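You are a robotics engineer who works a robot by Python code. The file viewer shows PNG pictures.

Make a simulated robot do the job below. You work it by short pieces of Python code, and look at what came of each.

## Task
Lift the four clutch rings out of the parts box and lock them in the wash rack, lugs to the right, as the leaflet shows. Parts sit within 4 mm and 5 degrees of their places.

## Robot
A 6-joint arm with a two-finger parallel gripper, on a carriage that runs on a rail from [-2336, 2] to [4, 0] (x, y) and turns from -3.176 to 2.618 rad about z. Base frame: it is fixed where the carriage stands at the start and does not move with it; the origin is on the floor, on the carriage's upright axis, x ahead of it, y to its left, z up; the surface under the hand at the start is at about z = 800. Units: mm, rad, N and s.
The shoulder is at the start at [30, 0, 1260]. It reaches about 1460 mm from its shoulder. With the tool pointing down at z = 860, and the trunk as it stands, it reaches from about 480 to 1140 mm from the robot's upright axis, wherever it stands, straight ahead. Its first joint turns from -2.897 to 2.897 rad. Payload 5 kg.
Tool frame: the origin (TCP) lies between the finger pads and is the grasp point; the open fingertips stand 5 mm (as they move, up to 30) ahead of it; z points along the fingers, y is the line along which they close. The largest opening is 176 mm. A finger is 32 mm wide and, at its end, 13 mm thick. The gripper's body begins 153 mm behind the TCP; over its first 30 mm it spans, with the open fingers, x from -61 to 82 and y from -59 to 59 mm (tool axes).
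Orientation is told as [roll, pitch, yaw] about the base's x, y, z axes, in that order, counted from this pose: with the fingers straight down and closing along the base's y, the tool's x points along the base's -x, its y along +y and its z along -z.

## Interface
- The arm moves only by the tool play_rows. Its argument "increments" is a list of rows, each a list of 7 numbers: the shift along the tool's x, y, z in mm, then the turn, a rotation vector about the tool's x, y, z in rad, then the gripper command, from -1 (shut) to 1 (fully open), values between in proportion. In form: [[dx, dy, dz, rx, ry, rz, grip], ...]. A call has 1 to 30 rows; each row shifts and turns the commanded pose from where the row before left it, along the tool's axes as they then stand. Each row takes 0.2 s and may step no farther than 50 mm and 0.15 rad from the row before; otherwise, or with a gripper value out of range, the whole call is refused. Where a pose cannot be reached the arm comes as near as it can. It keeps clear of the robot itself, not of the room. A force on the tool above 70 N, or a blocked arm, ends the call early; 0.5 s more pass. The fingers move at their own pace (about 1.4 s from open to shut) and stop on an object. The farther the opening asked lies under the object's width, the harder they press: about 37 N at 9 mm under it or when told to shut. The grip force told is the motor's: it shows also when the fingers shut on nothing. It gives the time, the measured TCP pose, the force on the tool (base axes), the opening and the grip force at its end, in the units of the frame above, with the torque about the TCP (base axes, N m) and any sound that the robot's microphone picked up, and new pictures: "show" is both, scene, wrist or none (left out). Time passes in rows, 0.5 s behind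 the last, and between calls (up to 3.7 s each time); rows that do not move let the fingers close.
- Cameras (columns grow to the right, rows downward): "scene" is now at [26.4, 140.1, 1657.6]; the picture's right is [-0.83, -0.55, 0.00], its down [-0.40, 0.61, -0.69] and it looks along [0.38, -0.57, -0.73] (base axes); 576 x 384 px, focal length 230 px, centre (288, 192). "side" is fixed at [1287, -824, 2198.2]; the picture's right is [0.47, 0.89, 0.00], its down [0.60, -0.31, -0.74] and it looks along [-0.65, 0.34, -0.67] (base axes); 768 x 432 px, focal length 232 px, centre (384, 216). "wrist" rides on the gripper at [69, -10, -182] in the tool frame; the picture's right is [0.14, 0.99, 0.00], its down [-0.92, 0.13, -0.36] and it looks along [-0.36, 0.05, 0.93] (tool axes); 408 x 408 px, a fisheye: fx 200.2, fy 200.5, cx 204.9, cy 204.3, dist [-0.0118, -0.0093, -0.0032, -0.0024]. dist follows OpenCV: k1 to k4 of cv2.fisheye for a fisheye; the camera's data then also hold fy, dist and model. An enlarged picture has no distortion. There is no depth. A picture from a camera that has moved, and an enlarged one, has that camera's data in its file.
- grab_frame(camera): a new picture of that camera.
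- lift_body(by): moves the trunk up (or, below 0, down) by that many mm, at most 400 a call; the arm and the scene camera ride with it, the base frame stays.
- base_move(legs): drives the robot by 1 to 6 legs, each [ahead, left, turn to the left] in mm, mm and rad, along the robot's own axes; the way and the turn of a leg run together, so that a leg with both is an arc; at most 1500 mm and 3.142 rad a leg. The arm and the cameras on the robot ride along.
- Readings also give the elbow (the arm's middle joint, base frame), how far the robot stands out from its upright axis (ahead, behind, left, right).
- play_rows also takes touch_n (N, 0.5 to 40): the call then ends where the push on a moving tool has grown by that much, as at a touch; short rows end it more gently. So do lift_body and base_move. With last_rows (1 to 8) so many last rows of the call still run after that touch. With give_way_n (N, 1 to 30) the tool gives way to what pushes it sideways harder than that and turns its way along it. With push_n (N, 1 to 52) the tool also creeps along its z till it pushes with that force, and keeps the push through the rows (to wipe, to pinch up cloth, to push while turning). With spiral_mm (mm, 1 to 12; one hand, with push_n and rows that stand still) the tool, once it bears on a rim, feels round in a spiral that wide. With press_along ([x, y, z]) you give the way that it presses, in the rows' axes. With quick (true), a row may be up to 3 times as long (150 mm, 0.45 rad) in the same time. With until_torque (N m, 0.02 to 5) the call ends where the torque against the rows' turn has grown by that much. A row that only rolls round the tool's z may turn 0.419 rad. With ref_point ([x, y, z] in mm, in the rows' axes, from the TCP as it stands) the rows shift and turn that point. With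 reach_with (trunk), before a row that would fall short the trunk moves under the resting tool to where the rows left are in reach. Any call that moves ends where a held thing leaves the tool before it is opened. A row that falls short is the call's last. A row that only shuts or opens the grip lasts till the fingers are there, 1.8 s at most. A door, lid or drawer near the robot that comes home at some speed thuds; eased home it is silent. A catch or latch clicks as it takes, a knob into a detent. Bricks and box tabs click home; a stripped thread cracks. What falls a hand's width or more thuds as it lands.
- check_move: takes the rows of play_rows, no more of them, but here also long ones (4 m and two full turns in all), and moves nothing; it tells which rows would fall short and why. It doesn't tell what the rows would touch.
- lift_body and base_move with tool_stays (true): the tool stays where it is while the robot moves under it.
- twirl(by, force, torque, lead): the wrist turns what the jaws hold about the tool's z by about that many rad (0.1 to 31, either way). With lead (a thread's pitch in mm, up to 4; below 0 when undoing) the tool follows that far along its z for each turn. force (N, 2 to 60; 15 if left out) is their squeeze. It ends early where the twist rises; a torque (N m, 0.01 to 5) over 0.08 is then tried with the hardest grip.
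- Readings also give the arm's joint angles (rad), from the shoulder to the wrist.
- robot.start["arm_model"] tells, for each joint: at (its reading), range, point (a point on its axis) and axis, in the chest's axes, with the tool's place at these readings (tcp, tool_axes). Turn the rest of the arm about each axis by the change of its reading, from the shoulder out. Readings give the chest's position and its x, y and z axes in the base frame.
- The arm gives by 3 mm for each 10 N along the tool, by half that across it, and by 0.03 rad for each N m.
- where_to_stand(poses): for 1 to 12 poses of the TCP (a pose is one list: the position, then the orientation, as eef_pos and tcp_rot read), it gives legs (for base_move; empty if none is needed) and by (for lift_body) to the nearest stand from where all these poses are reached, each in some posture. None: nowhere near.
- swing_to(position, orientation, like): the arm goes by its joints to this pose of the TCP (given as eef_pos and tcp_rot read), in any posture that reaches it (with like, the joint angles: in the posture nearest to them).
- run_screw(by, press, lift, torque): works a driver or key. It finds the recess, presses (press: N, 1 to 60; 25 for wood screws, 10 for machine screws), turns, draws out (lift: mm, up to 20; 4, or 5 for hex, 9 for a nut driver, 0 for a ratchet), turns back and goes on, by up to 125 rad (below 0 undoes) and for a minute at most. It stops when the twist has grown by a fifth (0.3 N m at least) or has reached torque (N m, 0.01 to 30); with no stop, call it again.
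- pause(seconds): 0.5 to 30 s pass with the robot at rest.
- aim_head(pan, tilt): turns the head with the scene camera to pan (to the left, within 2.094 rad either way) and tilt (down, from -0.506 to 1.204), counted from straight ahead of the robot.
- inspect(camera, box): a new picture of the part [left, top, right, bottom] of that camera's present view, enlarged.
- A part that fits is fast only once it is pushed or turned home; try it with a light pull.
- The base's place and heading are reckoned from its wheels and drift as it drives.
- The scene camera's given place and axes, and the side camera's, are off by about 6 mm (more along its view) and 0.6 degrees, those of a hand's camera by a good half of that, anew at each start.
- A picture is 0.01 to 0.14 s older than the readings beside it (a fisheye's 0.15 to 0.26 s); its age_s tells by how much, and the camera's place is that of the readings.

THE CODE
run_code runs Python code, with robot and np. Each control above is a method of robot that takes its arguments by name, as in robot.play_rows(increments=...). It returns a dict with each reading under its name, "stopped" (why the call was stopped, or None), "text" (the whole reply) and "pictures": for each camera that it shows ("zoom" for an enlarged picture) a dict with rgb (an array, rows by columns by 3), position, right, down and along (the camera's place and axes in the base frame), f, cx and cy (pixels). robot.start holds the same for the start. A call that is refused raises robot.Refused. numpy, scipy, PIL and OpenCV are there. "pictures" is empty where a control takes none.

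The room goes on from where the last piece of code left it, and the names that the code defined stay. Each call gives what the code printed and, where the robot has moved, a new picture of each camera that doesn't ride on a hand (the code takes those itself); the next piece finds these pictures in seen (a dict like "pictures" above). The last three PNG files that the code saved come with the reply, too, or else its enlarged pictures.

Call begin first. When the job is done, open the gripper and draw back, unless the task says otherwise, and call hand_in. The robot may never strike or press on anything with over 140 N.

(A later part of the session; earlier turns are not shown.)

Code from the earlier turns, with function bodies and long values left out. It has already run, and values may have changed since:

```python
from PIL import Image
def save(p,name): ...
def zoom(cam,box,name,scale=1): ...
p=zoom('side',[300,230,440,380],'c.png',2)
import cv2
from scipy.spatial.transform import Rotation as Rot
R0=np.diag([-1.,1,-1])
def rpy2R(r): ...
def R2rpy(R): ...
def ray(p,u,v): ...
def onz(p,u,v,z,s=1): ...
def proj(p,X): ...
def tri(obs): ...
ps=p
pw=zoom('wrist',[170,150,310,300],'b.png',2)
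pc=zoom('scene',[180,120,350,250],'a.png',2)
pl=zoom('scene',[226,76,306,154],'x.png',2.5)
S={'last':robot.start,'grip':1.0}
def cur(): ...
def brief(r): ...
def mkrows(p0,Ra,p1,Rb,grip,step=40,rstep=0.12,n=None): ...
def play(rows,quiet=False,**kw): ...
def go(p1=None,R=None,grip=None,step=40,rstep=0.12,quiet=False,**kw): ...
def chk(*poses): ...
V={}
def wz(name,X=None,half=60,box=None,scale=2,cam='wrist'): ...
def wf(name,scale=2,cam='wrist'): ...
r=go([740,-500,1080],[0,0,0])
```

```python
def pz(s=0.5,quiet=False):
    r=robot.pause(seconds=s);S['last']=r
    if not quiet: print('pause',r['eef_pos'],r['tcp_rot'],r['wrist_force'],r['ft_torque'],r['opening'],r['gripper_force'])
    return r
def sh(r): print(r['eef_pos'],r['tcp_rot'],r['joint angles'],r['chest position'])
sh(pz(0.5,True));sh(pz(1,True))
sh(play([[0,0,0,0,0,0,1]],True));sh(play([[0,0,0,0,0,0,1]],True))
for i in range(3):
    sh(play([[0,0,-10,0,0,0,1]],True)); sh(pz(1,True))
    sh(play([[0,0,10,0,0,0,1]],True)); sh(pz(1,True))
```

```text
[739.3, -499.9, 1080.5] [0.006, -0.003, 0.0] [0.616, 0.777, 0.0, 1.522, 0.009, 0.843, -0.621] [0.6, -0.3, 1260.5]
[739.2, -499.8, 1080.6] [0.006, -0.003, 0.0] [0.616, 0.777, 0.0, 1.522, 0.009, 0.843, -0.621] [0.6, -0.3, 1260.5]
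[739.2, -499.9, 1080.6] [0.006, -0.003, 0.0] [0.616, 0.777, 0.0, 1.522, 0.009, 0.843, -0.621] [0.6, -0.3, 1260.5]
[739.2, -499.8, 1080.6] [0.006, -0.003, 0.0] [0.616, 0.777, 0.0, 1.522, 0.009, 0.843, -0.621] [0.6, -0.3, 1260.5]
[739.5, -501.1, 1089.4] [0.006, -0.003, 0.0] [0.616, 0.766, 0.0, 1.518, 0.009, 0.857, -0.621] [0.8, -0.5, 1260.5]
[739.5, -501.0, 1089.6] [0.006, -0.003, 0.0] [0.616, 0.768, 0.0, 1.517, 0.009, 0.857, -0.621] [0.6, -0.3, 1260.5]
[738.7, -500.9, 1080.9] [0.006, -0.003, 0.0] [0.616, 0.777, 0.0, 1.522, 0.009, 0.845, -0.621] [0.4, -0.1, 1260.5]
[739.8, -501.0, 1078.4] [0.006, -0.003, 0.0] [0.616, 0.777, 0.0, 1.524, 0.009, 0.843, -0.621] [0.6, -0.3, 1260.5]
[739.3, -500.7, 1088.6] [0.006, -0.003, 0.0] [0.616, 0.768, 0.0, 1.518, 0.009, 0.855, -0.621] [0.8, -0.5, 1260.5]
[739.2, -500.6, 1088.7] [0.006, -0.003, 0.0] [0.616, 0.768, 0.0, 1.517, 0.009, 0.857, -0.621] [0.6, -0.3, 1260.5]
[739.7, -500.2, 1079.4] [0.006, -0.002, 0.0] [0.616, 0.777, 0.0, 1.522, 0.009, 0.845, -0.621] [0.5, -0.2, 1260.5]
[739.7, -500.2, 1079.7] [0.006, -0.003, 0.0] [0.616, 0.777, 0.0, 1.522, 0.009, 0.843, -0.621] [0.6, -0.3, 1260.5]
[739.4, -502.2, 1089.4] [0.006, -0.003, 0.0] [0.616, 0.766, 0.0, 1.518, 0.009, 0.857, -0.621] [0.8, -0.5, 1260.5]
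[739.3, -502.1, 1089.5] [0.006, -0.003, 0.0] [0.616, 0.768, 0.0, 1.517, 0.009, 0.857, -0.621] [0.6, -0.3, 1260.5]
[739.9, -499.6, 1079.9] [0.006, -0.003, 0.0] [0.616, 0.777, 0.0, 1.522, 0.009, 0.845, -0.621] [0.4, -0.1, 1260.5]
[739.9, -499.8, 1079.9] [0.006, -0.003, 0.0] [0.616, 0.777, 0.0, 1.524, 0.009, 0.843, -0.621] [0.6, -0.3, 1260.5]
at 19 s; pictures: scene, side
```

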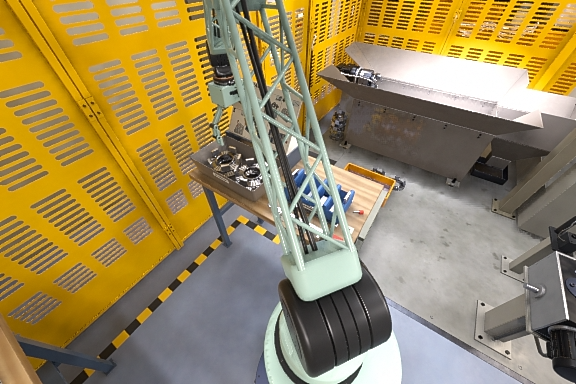

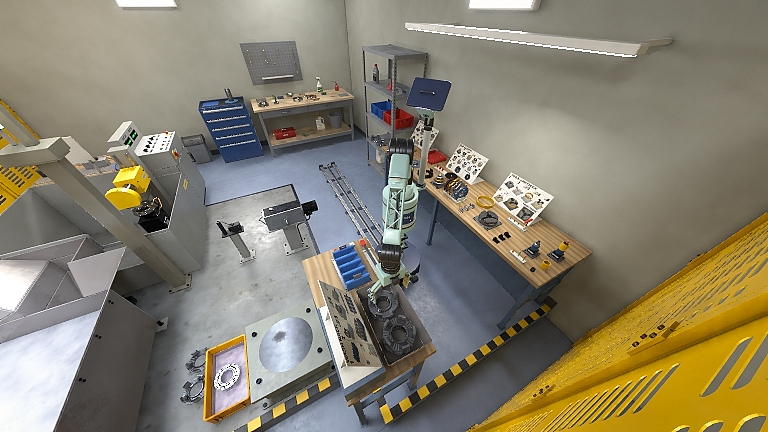

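```python
S['cmd']=(np.array([739.4,-500.4,1079.8]),rpy2R([0.004,-0.003,0]))
def asR(R):
    R=np.array(R,float); return rpy2R(R) if R.shape==(3,) else R
def sync(): S['cmd']=cur()
def play(rows,quiet=False,**kw):
    for i in range(0,len(rows),30):
        rr=rows[i:i+30]
        r=robot.play_rows(increments=rr,**kw); S['last']=r; S['grip']=rr[-1][6]
        if r['stopped'] or any(k in kw for k in('push_n','give_way_n')):
            sync()
            if r['stopped']: break
        else:
            p,R=S['cmd'];p=p.copy()
            for w in rr: p=p+R@np.array(w[:3]); R=R@Rot.from_rotvec(w[3:6]).as_matrix()
            S['cmd']=(p,R)
    if not quiet or r['stopped']: brief(r)
    return r
def brief(r):
    p,R=cur();pc_,Rc=S['cmd']
    print('t',r['t'],'pos',r['eef_pos'],'rot',r['tcp_rot'],'err',p-pc_,np.round(Rot.from_matrix(R@Rc.T).as_rotvec()*1000),'F',r['wrist_force'],'T',r['ft_torque'],'open',r['opening'],'gf',r['gripper_force'],'stop',r['stopped'])
    ex=[l for l in r['text'].split('\n') if not l.startswith(('t:','eef_pos','tcp_rot','wrist_force','ft_torque','opening','gripper_force','joint angles','elbow','trunk travel','robot x','stands out','chest','head pan','joints allow'))]
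    if ex: print('   ',ex)
def go(p1=None,R=None,grip=None,step=40,rstep=0.12,quiet=False,**kw):
    p0,Ra=S['cmd']
    if p1 is None:p1=p0
    R=Ra if R is None else asR(R)
    if grip is None:grip=S['grip']
    return play(mkrows(p0,Ra,p1,R,grip,step,rstep),quiet=quiet,**kw)
def rel(d,**kw): return go(S['cmd'][0]+np.array(d,float),**kw)
def Rx(a): return Rot.from_rotvec([a,0,0]).as_matrix()
def Ry(a): return Rot.from_rotvec([0,a,0]).as_matrix()
def Rz(a): return Rot.from_rotvec([0,0,a]).as_matrix()
R1=Rx(-0.55)@Rz(-np.pi/2)@R0
chk(([740,-500,1080],Rz(-np.pi/2)@R0),([775,-560,1060],R1))
r=go([760,-480,1080],Rz(-np.pi/2)@R0); print(r['joint angles'])
wz('a2',[675,-505,865],55,scale=3); wz('b2',[875,-505,865],55,scale=3); wf('w3')
```

```text
every row is in reach
t 21.7 pos [759.3, -481.4, 1078.7] rot [0.006, 0.0, -1.578] err [-0.7 -1.4 -1.3] [-0. -6. -7.] F [-0.1, 0.5, -0.7] T [-0.01, -0.03, -0.01] open 175.9 gf 0.0 stop None
[0.583, 0.782, 0.0, 1.51, 0.003, 0.846, 0.993]
at 22 s; pictures: scene, side, a2.png, b2.png, w3.png
```

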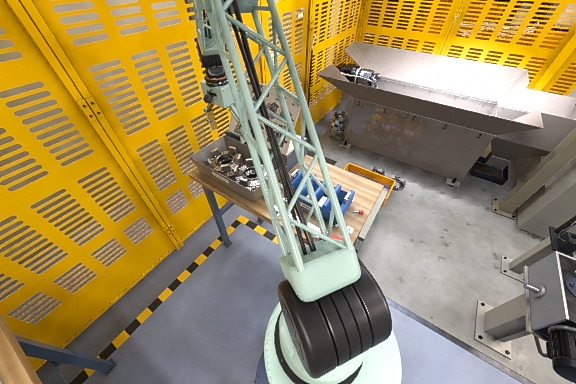

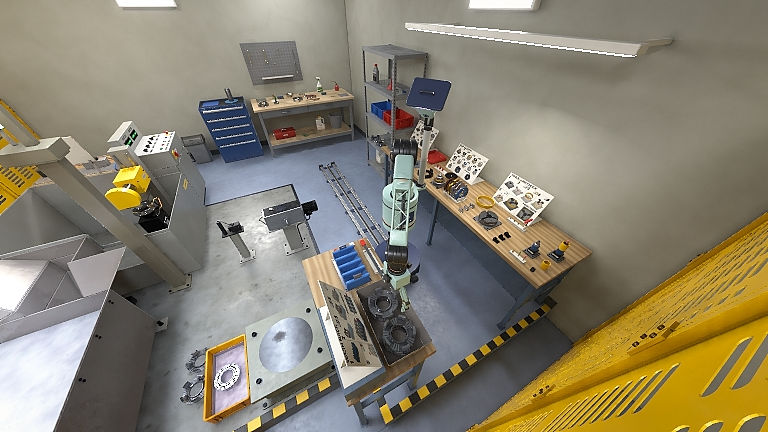

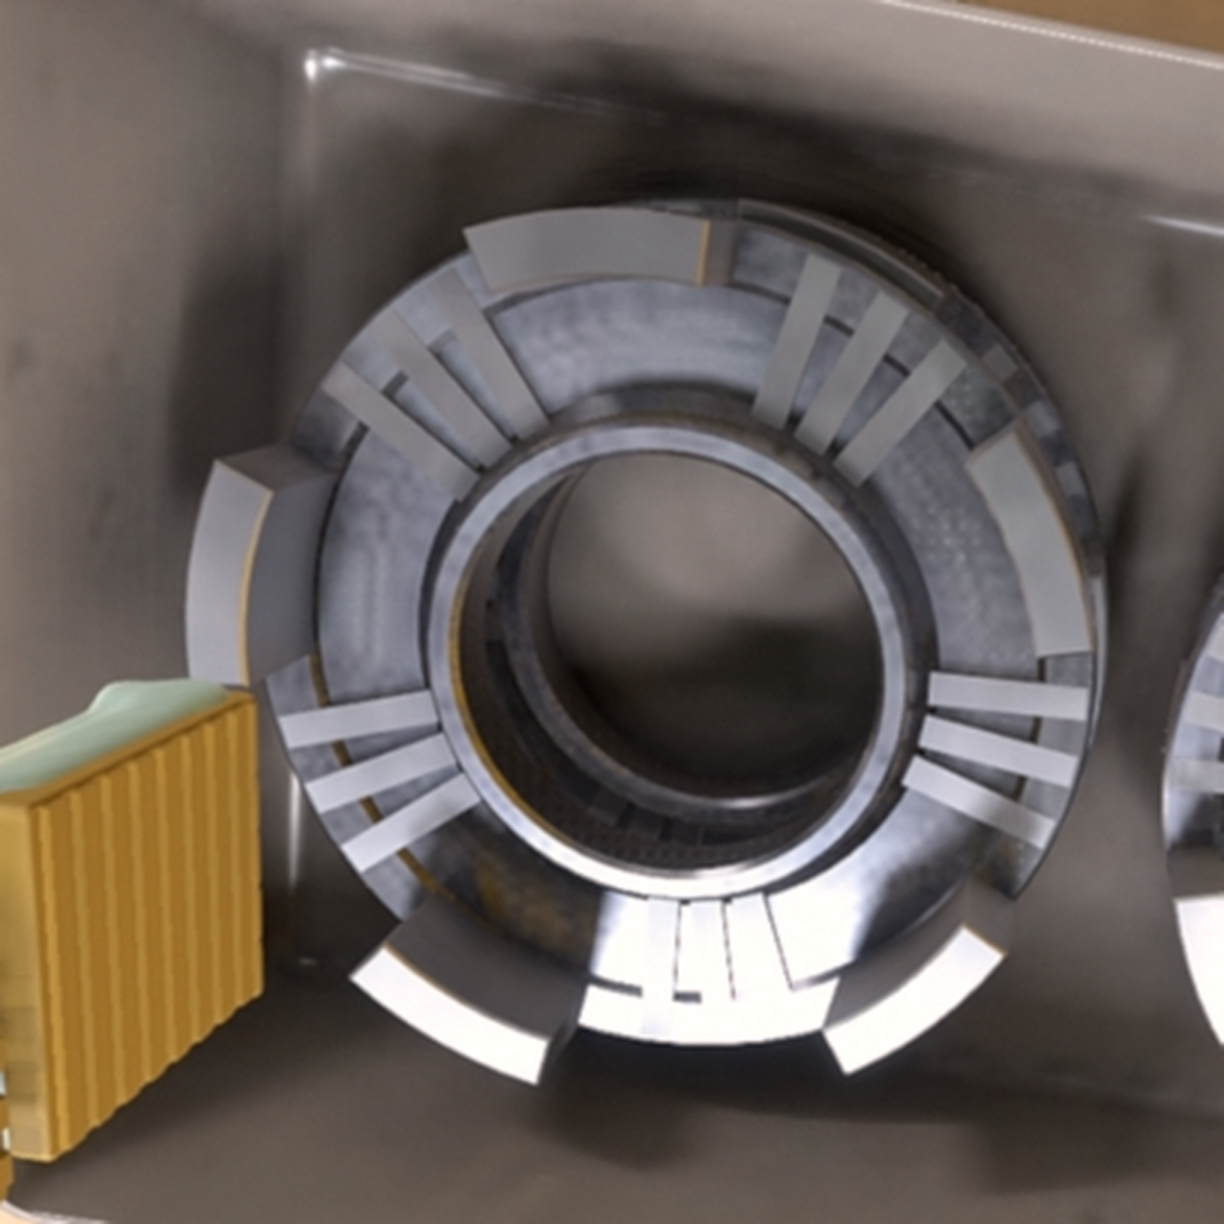

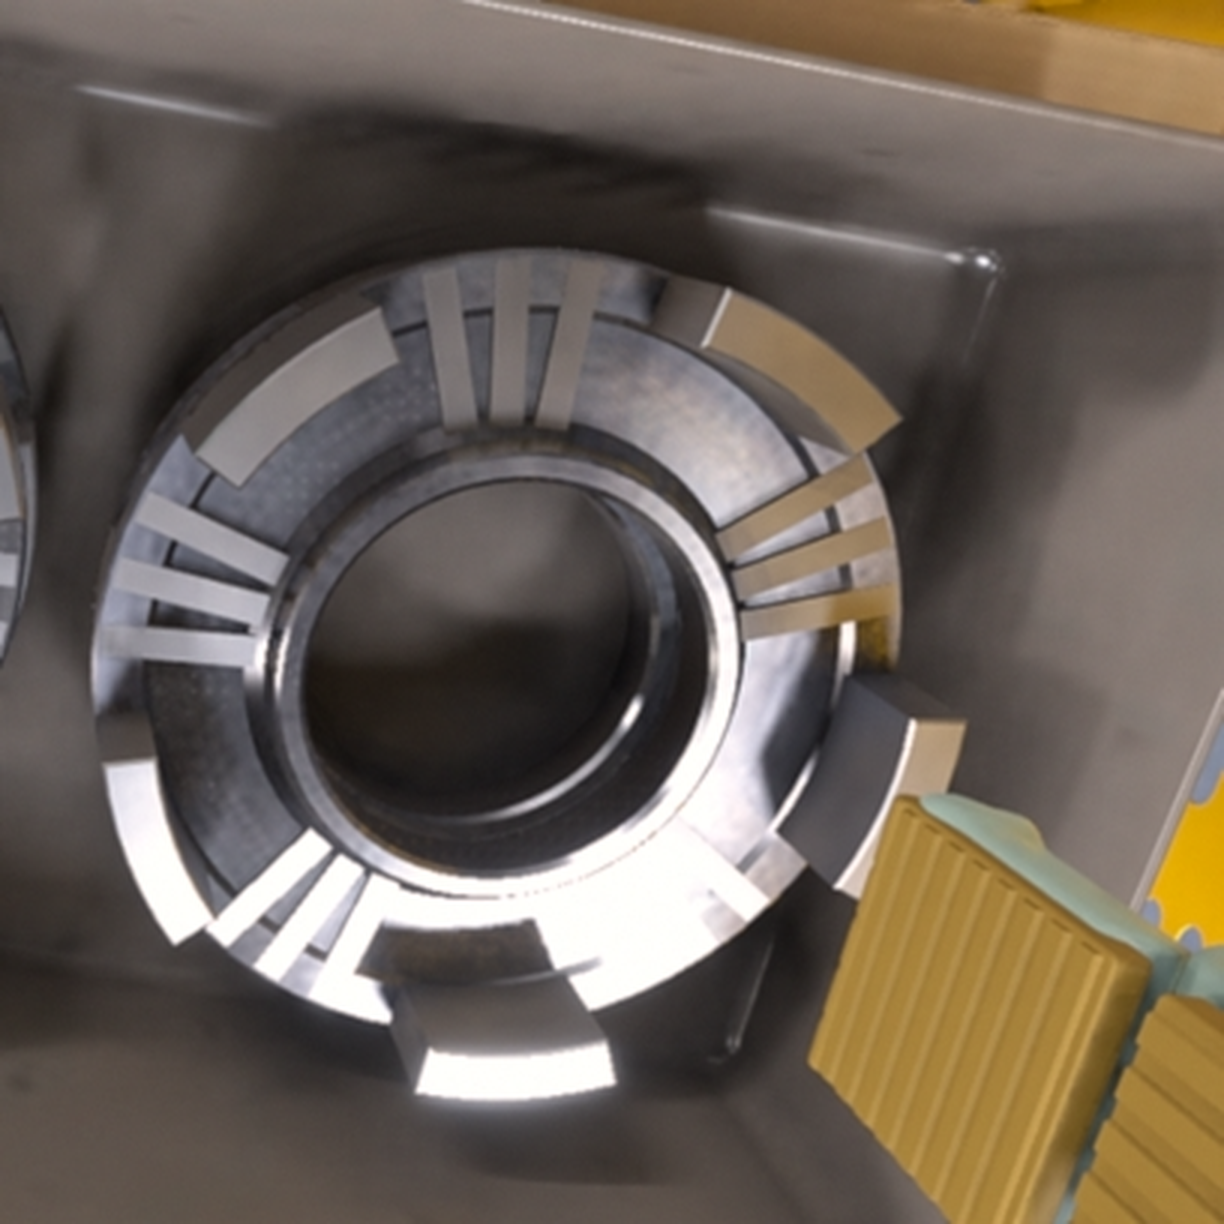

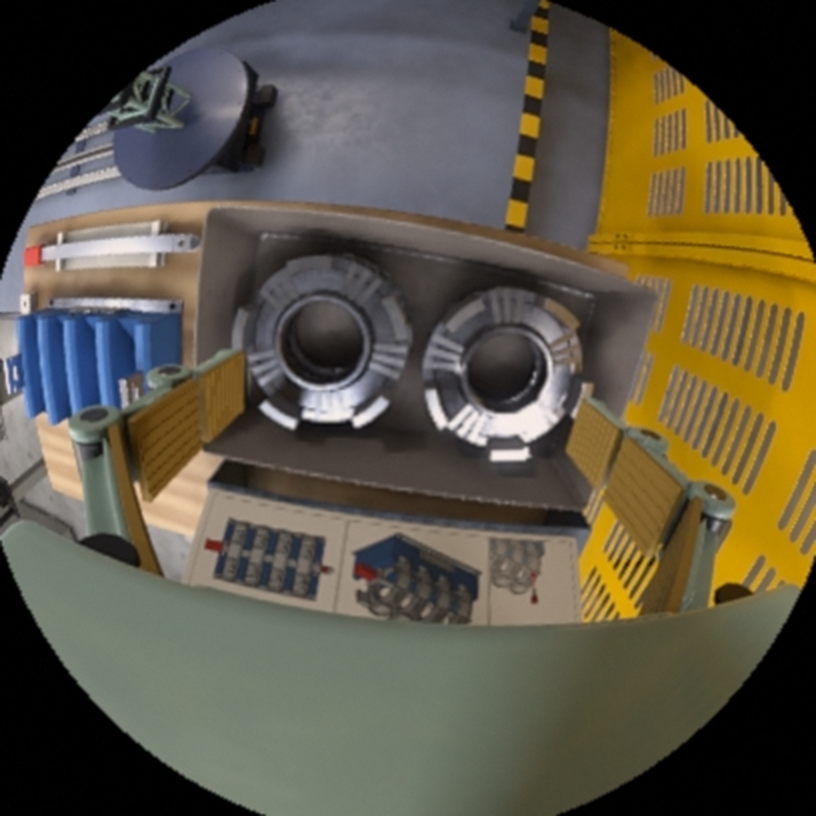

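```python
r=go([760,-560,1080],Rx(-0.6)@Rz(-np.pi/2)@R0); print(r['joint angles'])
def rot180(n): Image.open(n+'.png').rotate(180).save(n+'.png')
wz('l1',[790,-715,985],48,scale=3); wz('l2',[640,-715,985],42,scale=3); wz('l3',[775,-770,1090],110,scale=3)
for n in('l1','l2','l3'):rot180(n)
```

```text
t 23.4 pos [759.2, -559.0, 1081.3] rot [-0.002, -0.592, -1.574] err [-0.8  1.   1.3] [ 8.  2. -4.] F [-0.2, -0.2, 0.2] T [-0.03, -0.06, 0.04] open 175.9 gf 0.0 stop None
[0.473, 0.777, 0.0, 1.677, -0.983, 0.644, 1.901]
at 23 s; pictures: scene, side, l1.png, l2.png, l3.png
```

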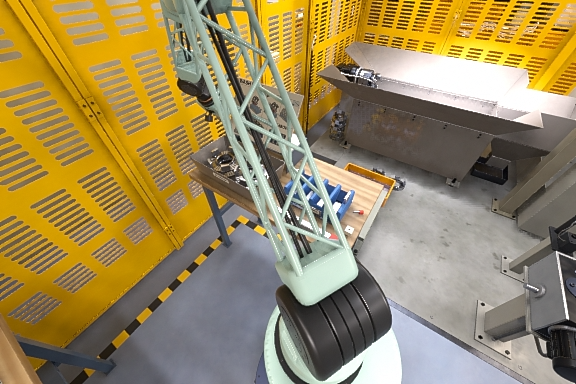

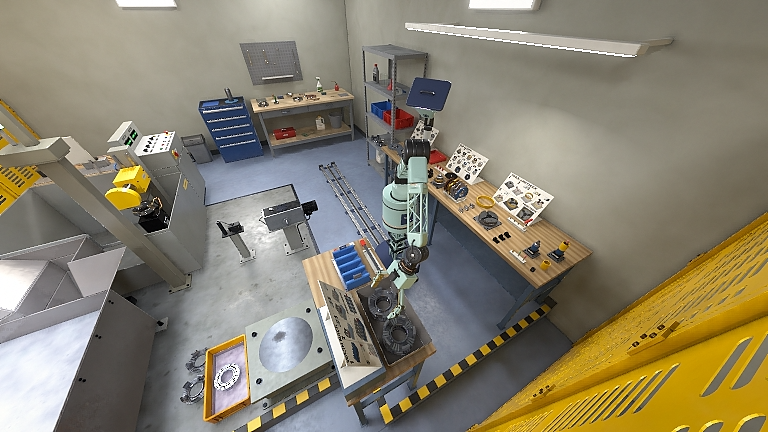

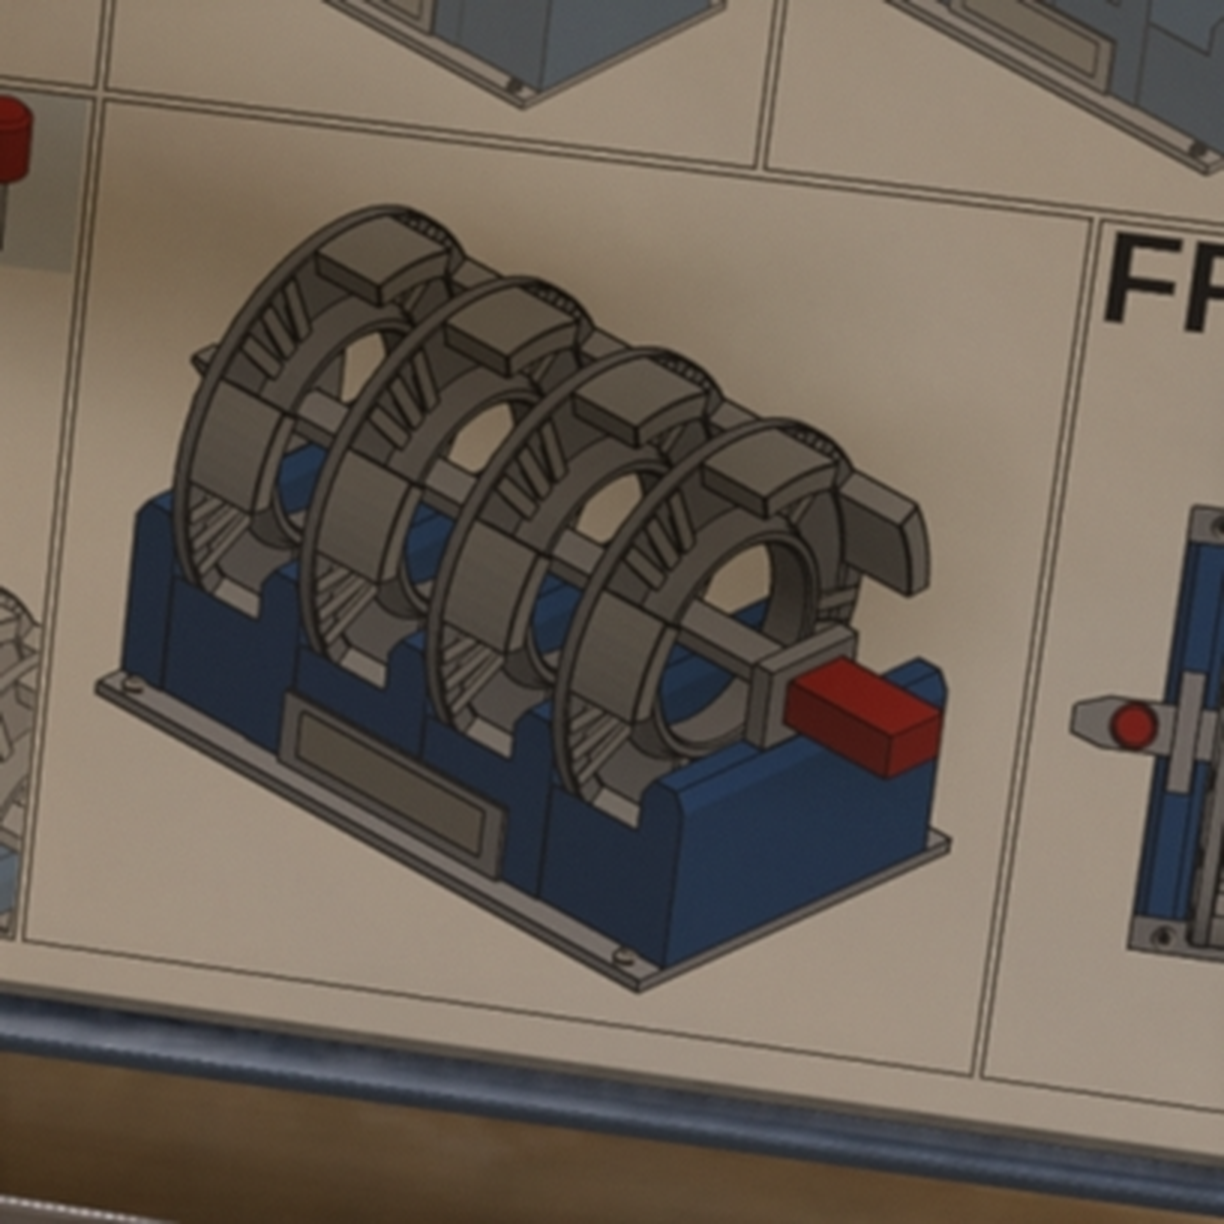

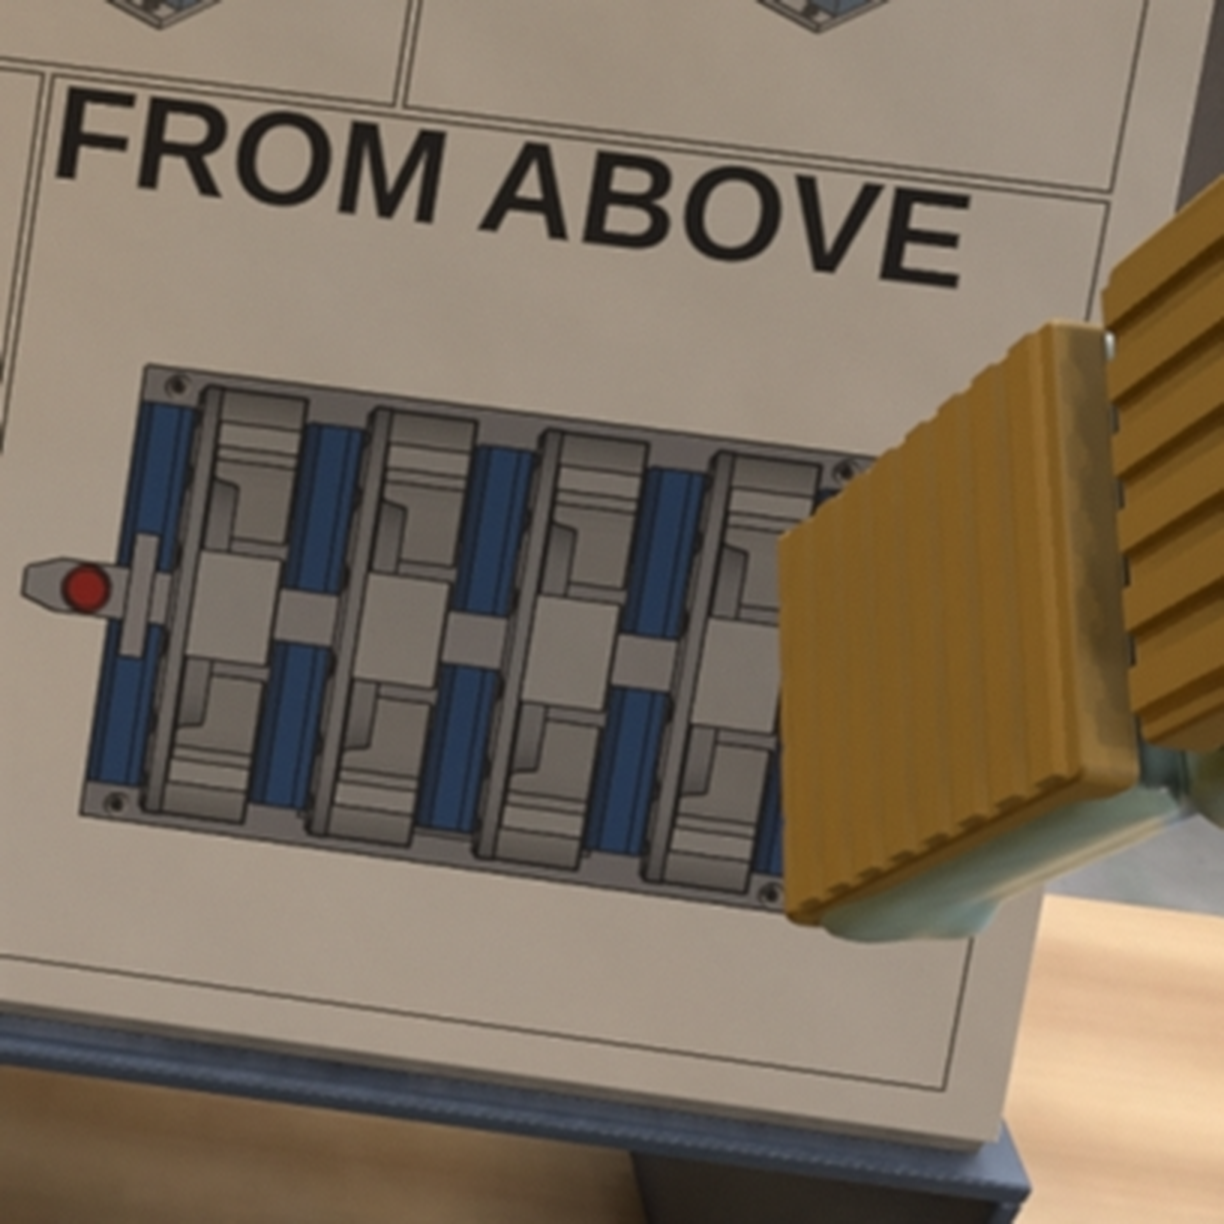

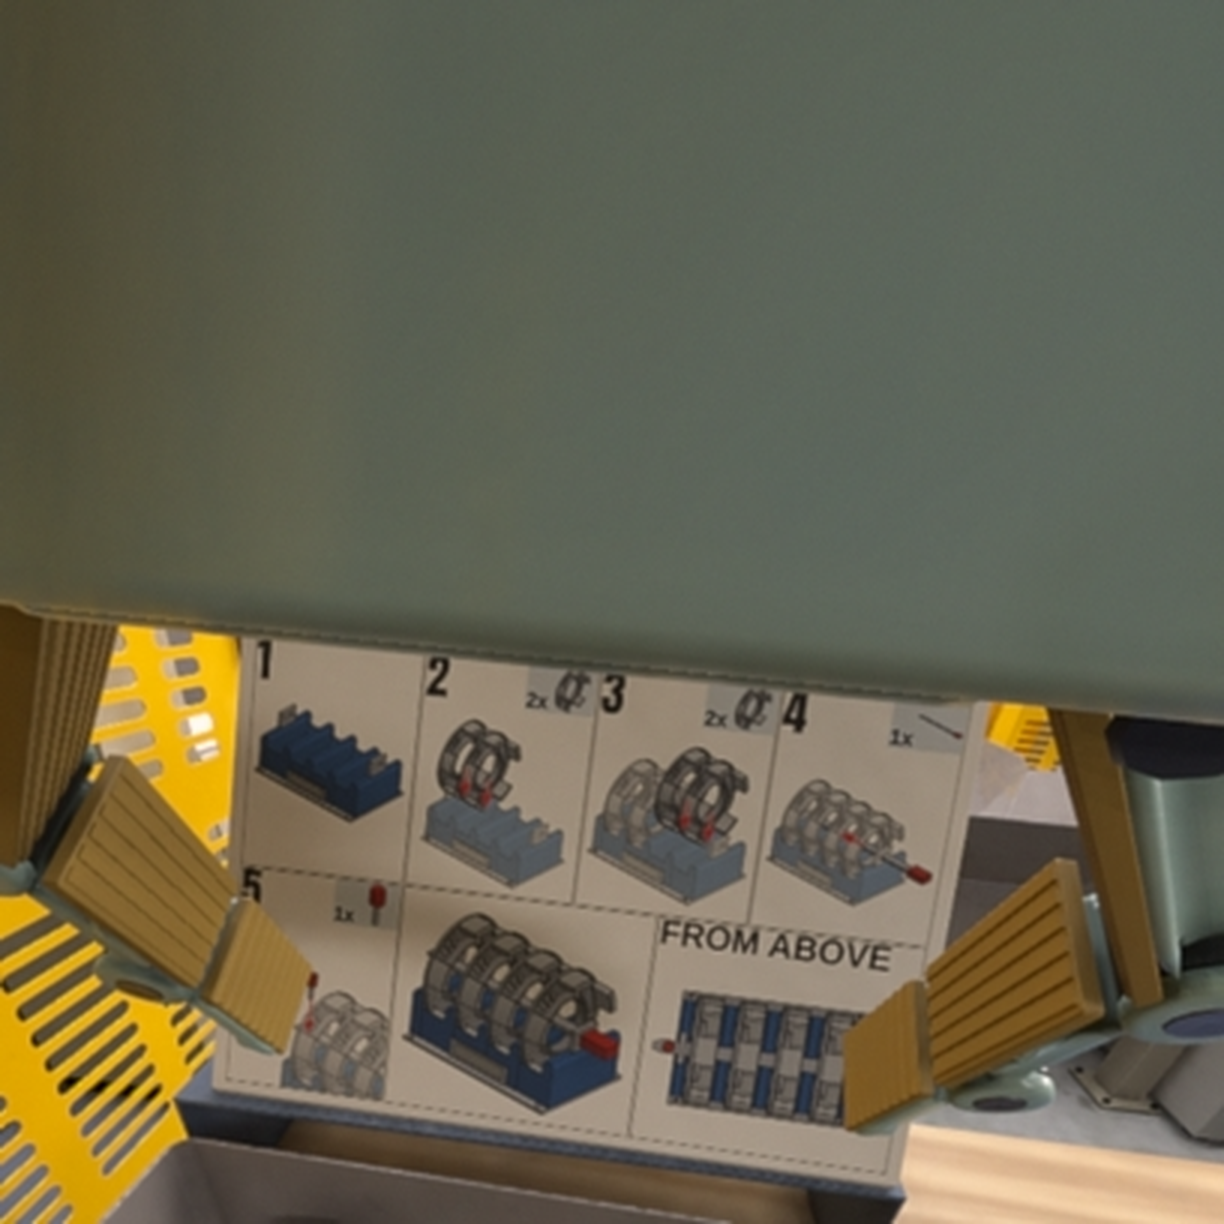

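```python
r=go([640,-490,1000],Ry(-0.65)@R0,quiet=False); print(r['joint angles'])
wz('a3',[675,-505,865],62,scale=3); wz('b3',[875,-505,865],42,scale=3); wf('w4')
```

```text
t 25.7 pos [700.1, -523.1, 1039.0] rot [0.016, -0.625, -0.781] err [ 60.1 -33.1  39. ] [  22.   19. -771.] F [0.1, -1.0, -0.2] T [0.0, -0.03, -0.01] open 175.9 gf 0.0 stop None
    ['out of reach, approached as far as the arm can: row 8 (row 8: joint 4, 6 at its end (1 is at the shoulder); short by 10.0 mm and 0.105 rad)']
[0.637, 0.688, 0.0, 2.093, -2.876, 0.269, 3.004]
at 26 s; pictures: scene, side, a3.png, b3.png, w4.png
```

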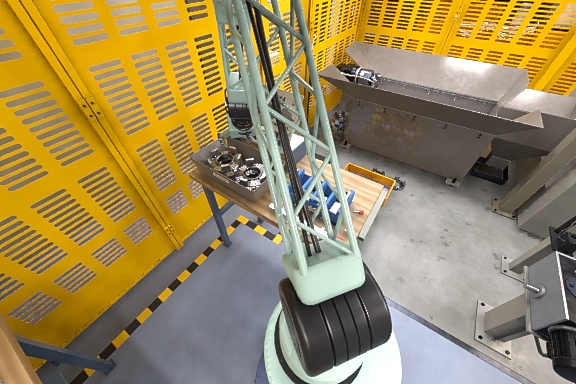

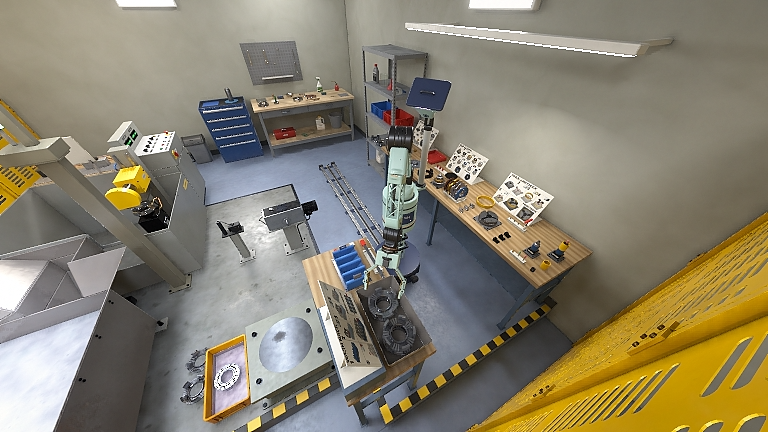

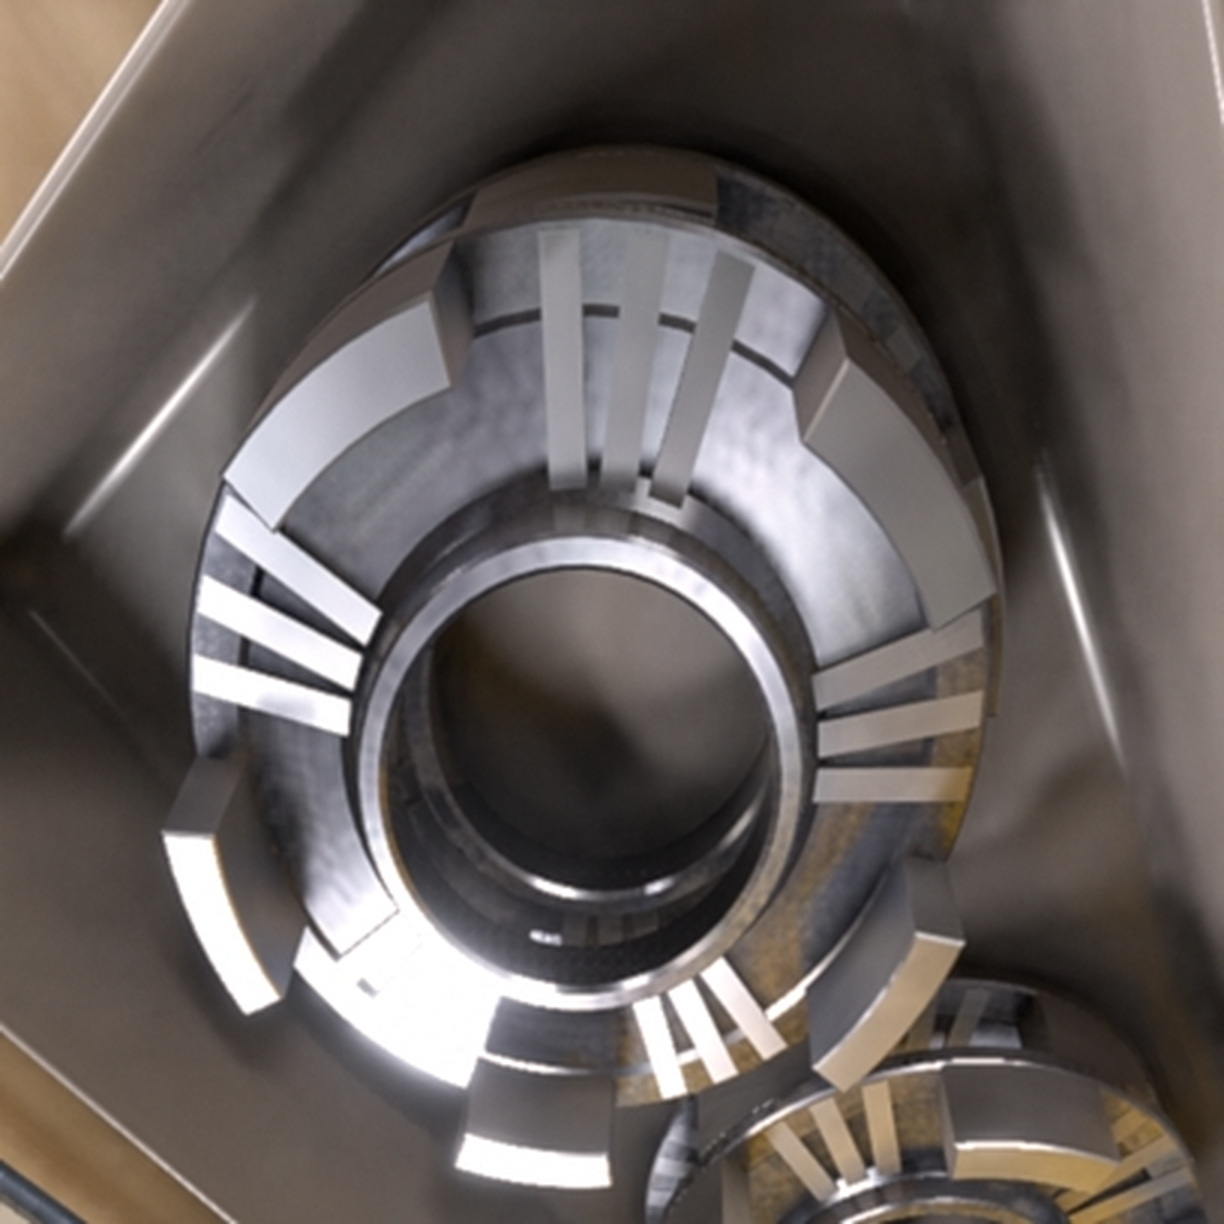

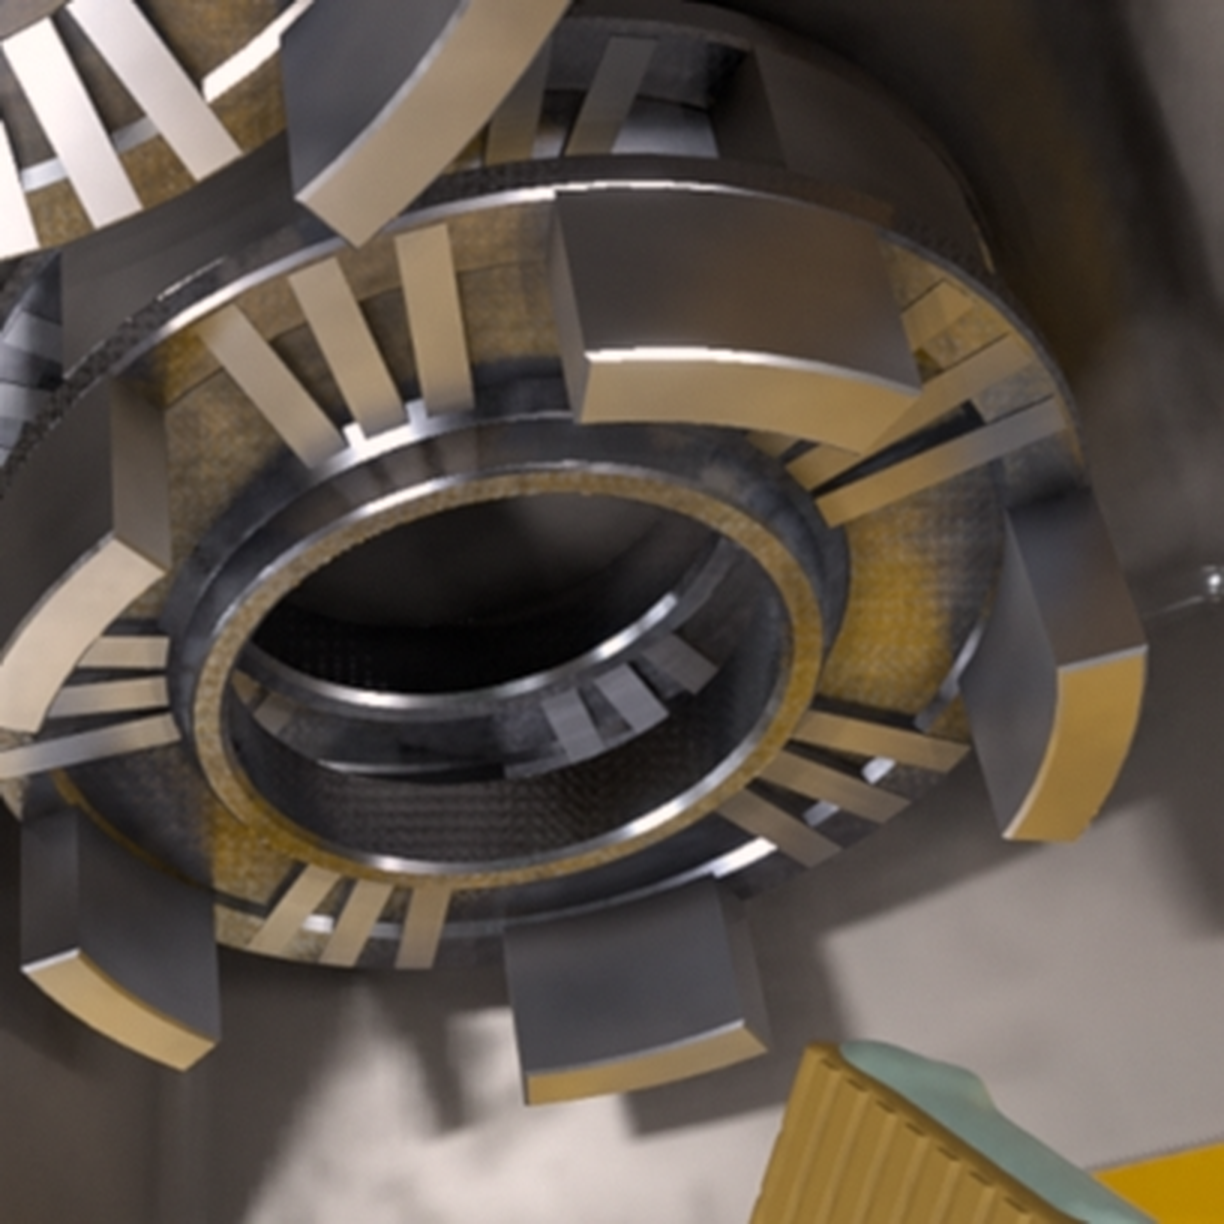

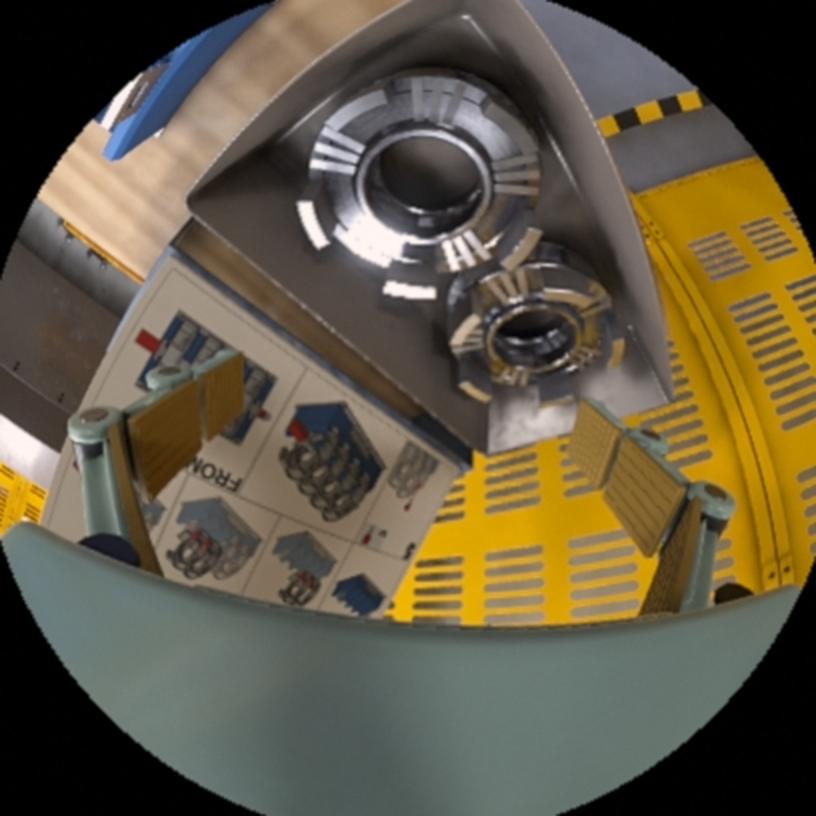

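```python
sync()
AM=robot.start['arm_model']
q_at=np.array(AM['at']);AX=np.array(AM['axis']);PT=np.array(AM['point']);RNG=np.array(AM['range'])
JI=[0,1,3,4,5,6]
def fk(q,chest=None,head=0,allp=False):
    R=np.eye(3);t=np.zeros(3);pts=[]
    for i in JI:
        a=AX[i]/np.linalg.norm(AX[i]);Ri=Rot.from_rotvec(a*(q[i]-q_at[i])).as_matrix()
        pts.append((R@PT[i]+t,R@a))
        t=t+R@(PT[i]-Ri@PT[i]);R=R@Ri
    p=R@np.array(AM['tcp'])+t;Rt=R@np.array(AM['tool_axes']).T
    if chest is None: chest=np.array(S['last']['chest position']);C=np.array(S['last']['chest axes']).T
    else: C=Rz(head)
    if allp: return C@p+chest,C@Rt,[(C@a+chest,C@b) for a,b in pts]
    return C@p+chest,C@Rt
def ik(p,R,q0,chest=None,head=0,it=30):
    q=np.array(q0,float)
    for k in range(it):
        pp,RR,pts=fk(q,chest,head,True)
        e=np.r_[(p-pp)/500,Rot.from_matrix(R@RR.T).as_rotvec()]
        if np.linalg.norm(e)<1e-5:break
        J=np.array([np.r_[np.cross(a,pp-o)/500,a] for o,a in pts]).T
        dq=J.T@np.linalg.solve(J@J.T+1e-5*np.eye(6),e)
        m=np.abs(dq).max()
        if m>0.4:dq*=0.4/m
        q[JI]+=dq
    return q,np.linalg.norm(e)
def simpath(poses,q0=None,start=None,chest=None,head=0,verbose=True):
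    q=np.array(S['last']['joint angles'] if q0 is None else q0,float)
    p0,Ra=S['cmd'] if start is None else start
    ok=True
    for p1,Rb in poses:
        Rb=asR(Rb);p1=np.array(p1,float);rv=Rot.from_matrix(Ra.T@Rb).as_rotvec()
        n=max(2,int(max(np.linalg.norm(p1-p0)/20,np.linalg.norm(rv)/0.05)));marg=9;minq5=9;mj=0;me=0
        for i in range(1,n+1):
            qn,e=ik(p0+(p1-p0)*i/n,Ra@Rot.from_rotvec(rv*i/n).as_matrix(),q,chest,head)
            mj=max(mj,np.abs(qn-q).max());q=qn;me=max(me,e)
            marg=min(marg,(q-RNG[:,0])[JI].min(),(RNG[:,1]-q)[JI].min());minq5=min(minq5,abs(q[5]))
        if verbose:print('  ->',p1,'q',q[JI],'margin %.2f min|q5| %.2f maxjump %.2f err %.4f'%(marg,minq5,mj,me))
        ok&=marg>0.02 and me<1e-3
        p0,Ra=p1,Rb
    return ok,q
print(fk(S['last']['joint angles'])[0],R2rpy(fk(S['last']['joint angles'])[1]),cur()[0],S['last']['tcp_rot'])
simpath([([760,-560,1080],Rx(-0.6)@Rz(-np.pi/2)@R0),([760,-480,1080],Rz(-np.pi/2)@R0)])
# ring fit
from scipy.optimize import least_squares
# per lug: outer first, outer second, inner first, inner second (clockwise in the picture)
OBS={'a1':[[(616,192),(840,265),(615,260),(808,322)],[(1031,563),(1021,796),(977,578),(973,785)],[(832,1053),(646,1123),(807,1013),(641,1076)],[(361,1042),(224,886),(392,1000),(272,865)],[(183,545),(294,335),(238,561),(334,385)]],
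'a2':[[None,(216,461),(247,684),(271,491)],[(465,229),(709,220),(492,291),(702,283)],[(1016,431),(1090,651),(967,464),(1037,654)],[(1005,954),(846,1074),(965,928),(826,1035)],[(537,1084),(351,977),(548,1041),(386,946)]],
'a3':[[(223,475),(431,292),(274,530),(451,385)],[(847,358),(996,592),(805,442),(934,630)],[(963,942),(843,1091),(917,934),(814,1068)],[(610,1185),(456,1166),(607,1154),(466,1135)],[(248,1014),(163,833),(281,997),(214,836)]]}
OBS['b1']=[[(292,259),(523,161),(334,298),(533,220)],[(904,254),(1048,434),(867,302),(998,457)],[(1060,757),(930,925),(1006,743),(894,889)],[(612,1029),(400,986),(613,986),(421,944)],[(157,758),(115,546),(210,742),(175,556)]]
OBS['b2']=[[(197,456),(380,308),(241,486),(399,361)],[(728,288),(902,418),(704,346),(857,455)],[(965,719),None,(912,719),(835,886)],[(617,1082),(416,1094),(606,1041),(427,1052)],[(177,944),(104,765),(213,919),(154,761)]]
def camfix(p,he):
    # he: hand-eye correction (translation, rotation vector) in the tool frame
    q=dict(p);pt,Rt=p['tcp'];dR=Rt@Rot.from_rotvec(he[3:6]).as_matrix()@Rt.T
    q['position']=np.array(p['position'])+Rt@he[:3]
    for k in('right','down','along'):q[k]=dR@np.array(p[k])
    return q
def pj(p,X,he=None):
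    q=p if he is None else camfix(p,he)
    return (proj(q,X)+.5)*p['s']-.5
def lugpts(c,ph,ro,ri,ha,hai):
    return np.array([[[c[0]+r*np.cos(ph-k*2*np.pi/5+s*h),c[1]+r*np.sin(ph-k*2*np.pi/5+s*h),c[2]] for r,s,h in((ro,1,ha),(ro,-1,ha),(ri,1,hai),(ri,-1,hai))] for k in range(5)])
for n in OBS:
    print(n,[np.round(onz(V[n],*L[1 if L[1] else 0],890,3)[:2]) for L in OBS[n]])
```

```text
[ 699.01 -523.71 1039.19] [ 0.02 -0.62 -0.78] [ 700.1 -523.1 1039. ] [0.016, -0.625, -0.781]
  -> [ 760. -560. 1080.] q [ 0.47  0.78  1.68 -1.    0.64  1.92] margin 0.11 min|q5| 0.26 maxjump 0.19 err 0.0000
  -> [ 760. -480. 1080.] q [ 0.58  0.78  1.51 -0.    0.85  0.99] margin 0.89 min|q5| 0.63 maxjump 0.11 err 0.0000
a1 [array([ 590., -472.]), array([ 680., -416.]), array([ 760., -484.]), array([ 721., -582.]), array([ 616., -575.])]
a2 [array([ 591., -472.]), array([ 681., -417.]), array([ 759., -486.]), array([ 720., -582.]), array([ 615., -574.])]
a3 [array([ 593., -474.]), array([ 682., -418.]), array([ 763., -485.]), array([ 725., -584.]), array([ 619., -577.])]
b1 [array([ 784., -533.]), array([ 822., -436.]), array([ 927., -439.]), array([ 955., -540.]), array([ 866., -599.])]
b2 [array([ 822., -437.]), array([ 927., -444.]), array([ 959., -501.]), array([ 864., -602.]), array([ 784., -535.])]
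at 26 s; pictures: none, as the robot has not moved
```

```python
OBS['b2']=[OBS['b2'][4]]+OBS['b2'][:4]
def res(x,usehe=True):
    ro,ri,ha,hai=x[:4];A=x[4:8];B=x[8:12];he=x[12:18];out=[]
    for j,n in enumerate(OBS):
        P=A if n[0]=='a' else B;L=lugpts(P[:3],P[3],ro,ri,ha,hai)
        d=x[18+3*(int(n[1])-1):21+3*(int(n[1])-1)]
        for k in range(5):
            for m in range(4):
                if OBS[n][k][m] is not None: out+=list((pj(V[n],L[k,m]+d,he)[0]-OBS[n][k][m])/2.)
    return np.r_[out,he[:3]/2.5,he[3:]/0.005,x[18:]/0.6]
x0=np.r_[88,75,.24,.24,675,-505,890,np.pi,870,-510,890,3.7,np.zeros(6),np.zeros(9)]
s=least_squares(res,x0,loss='soft_l1');x=s.x
print(x[:4],x[4:8],x[8:12],x[12:15],x[15:18]*1000,x[18:],np.std(s.fun))
print(np.sqrt(np.diag(np.linalg.inv(s.jac.T@s.jac)))[:18])
HE=x[12:18].copy();XF=x.copy()
r=go([760,-560,1080],Rx(-0.6)@Rz(-np.pi/2)@R0,rstep=0.08);print(r['joint angles'])
r=go([760,-480,1080],Rz(-np.pi/2)@R0);print(r['joint angles'])
```

```text
[87.35 76.86  0.25  0.25] [ 674.08 -505.96  897.18    3.01] [ 866.49 -510.04  899.77    3.65] [-0.01  1.07  0.71] [ 4.39 -2.81  0.25] [ 0.02 -0.13  0.23 -0.07 -0.02 -0.26  0.04  0.16  0.02] 1.715586002371983
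[0.83 0.73 0.   0.   0.93 0.69 2.17 0.   1.25 0.72 2.2  0.   1.26 1.09 1.97 0.   0.   0.  ]
t 28.2 pos [758.0, -560.6, 1078.9] rot [-0.002, -0.594, -1.574] err [-2.  -0.6 -1.1] [ 6.  2. -4.] F [-1.4, -0.2, -0.7] T [0.06, -0.07, 0.04] open 175.9 gf 0.1 stop None
[0.475, 0.778, 0.0, 1.679, -0.986, 0.644, 1.902]
t 29.9 pos [759.1, -480.9, 1080.4] rot [-0.006, -0.004, -1.571] err [-0.9 -0.9  0.4] [-4.  6. -0.] F [0.1, 0.3, 0.7] T [0.02, 0.03, -0.02] open 175.9 gf 0.1 stop None
[0.579, 0.784, 0.0, 1.504, -0.009, 0.855, 0.998]
at 30 s; pictures: scene, side
```

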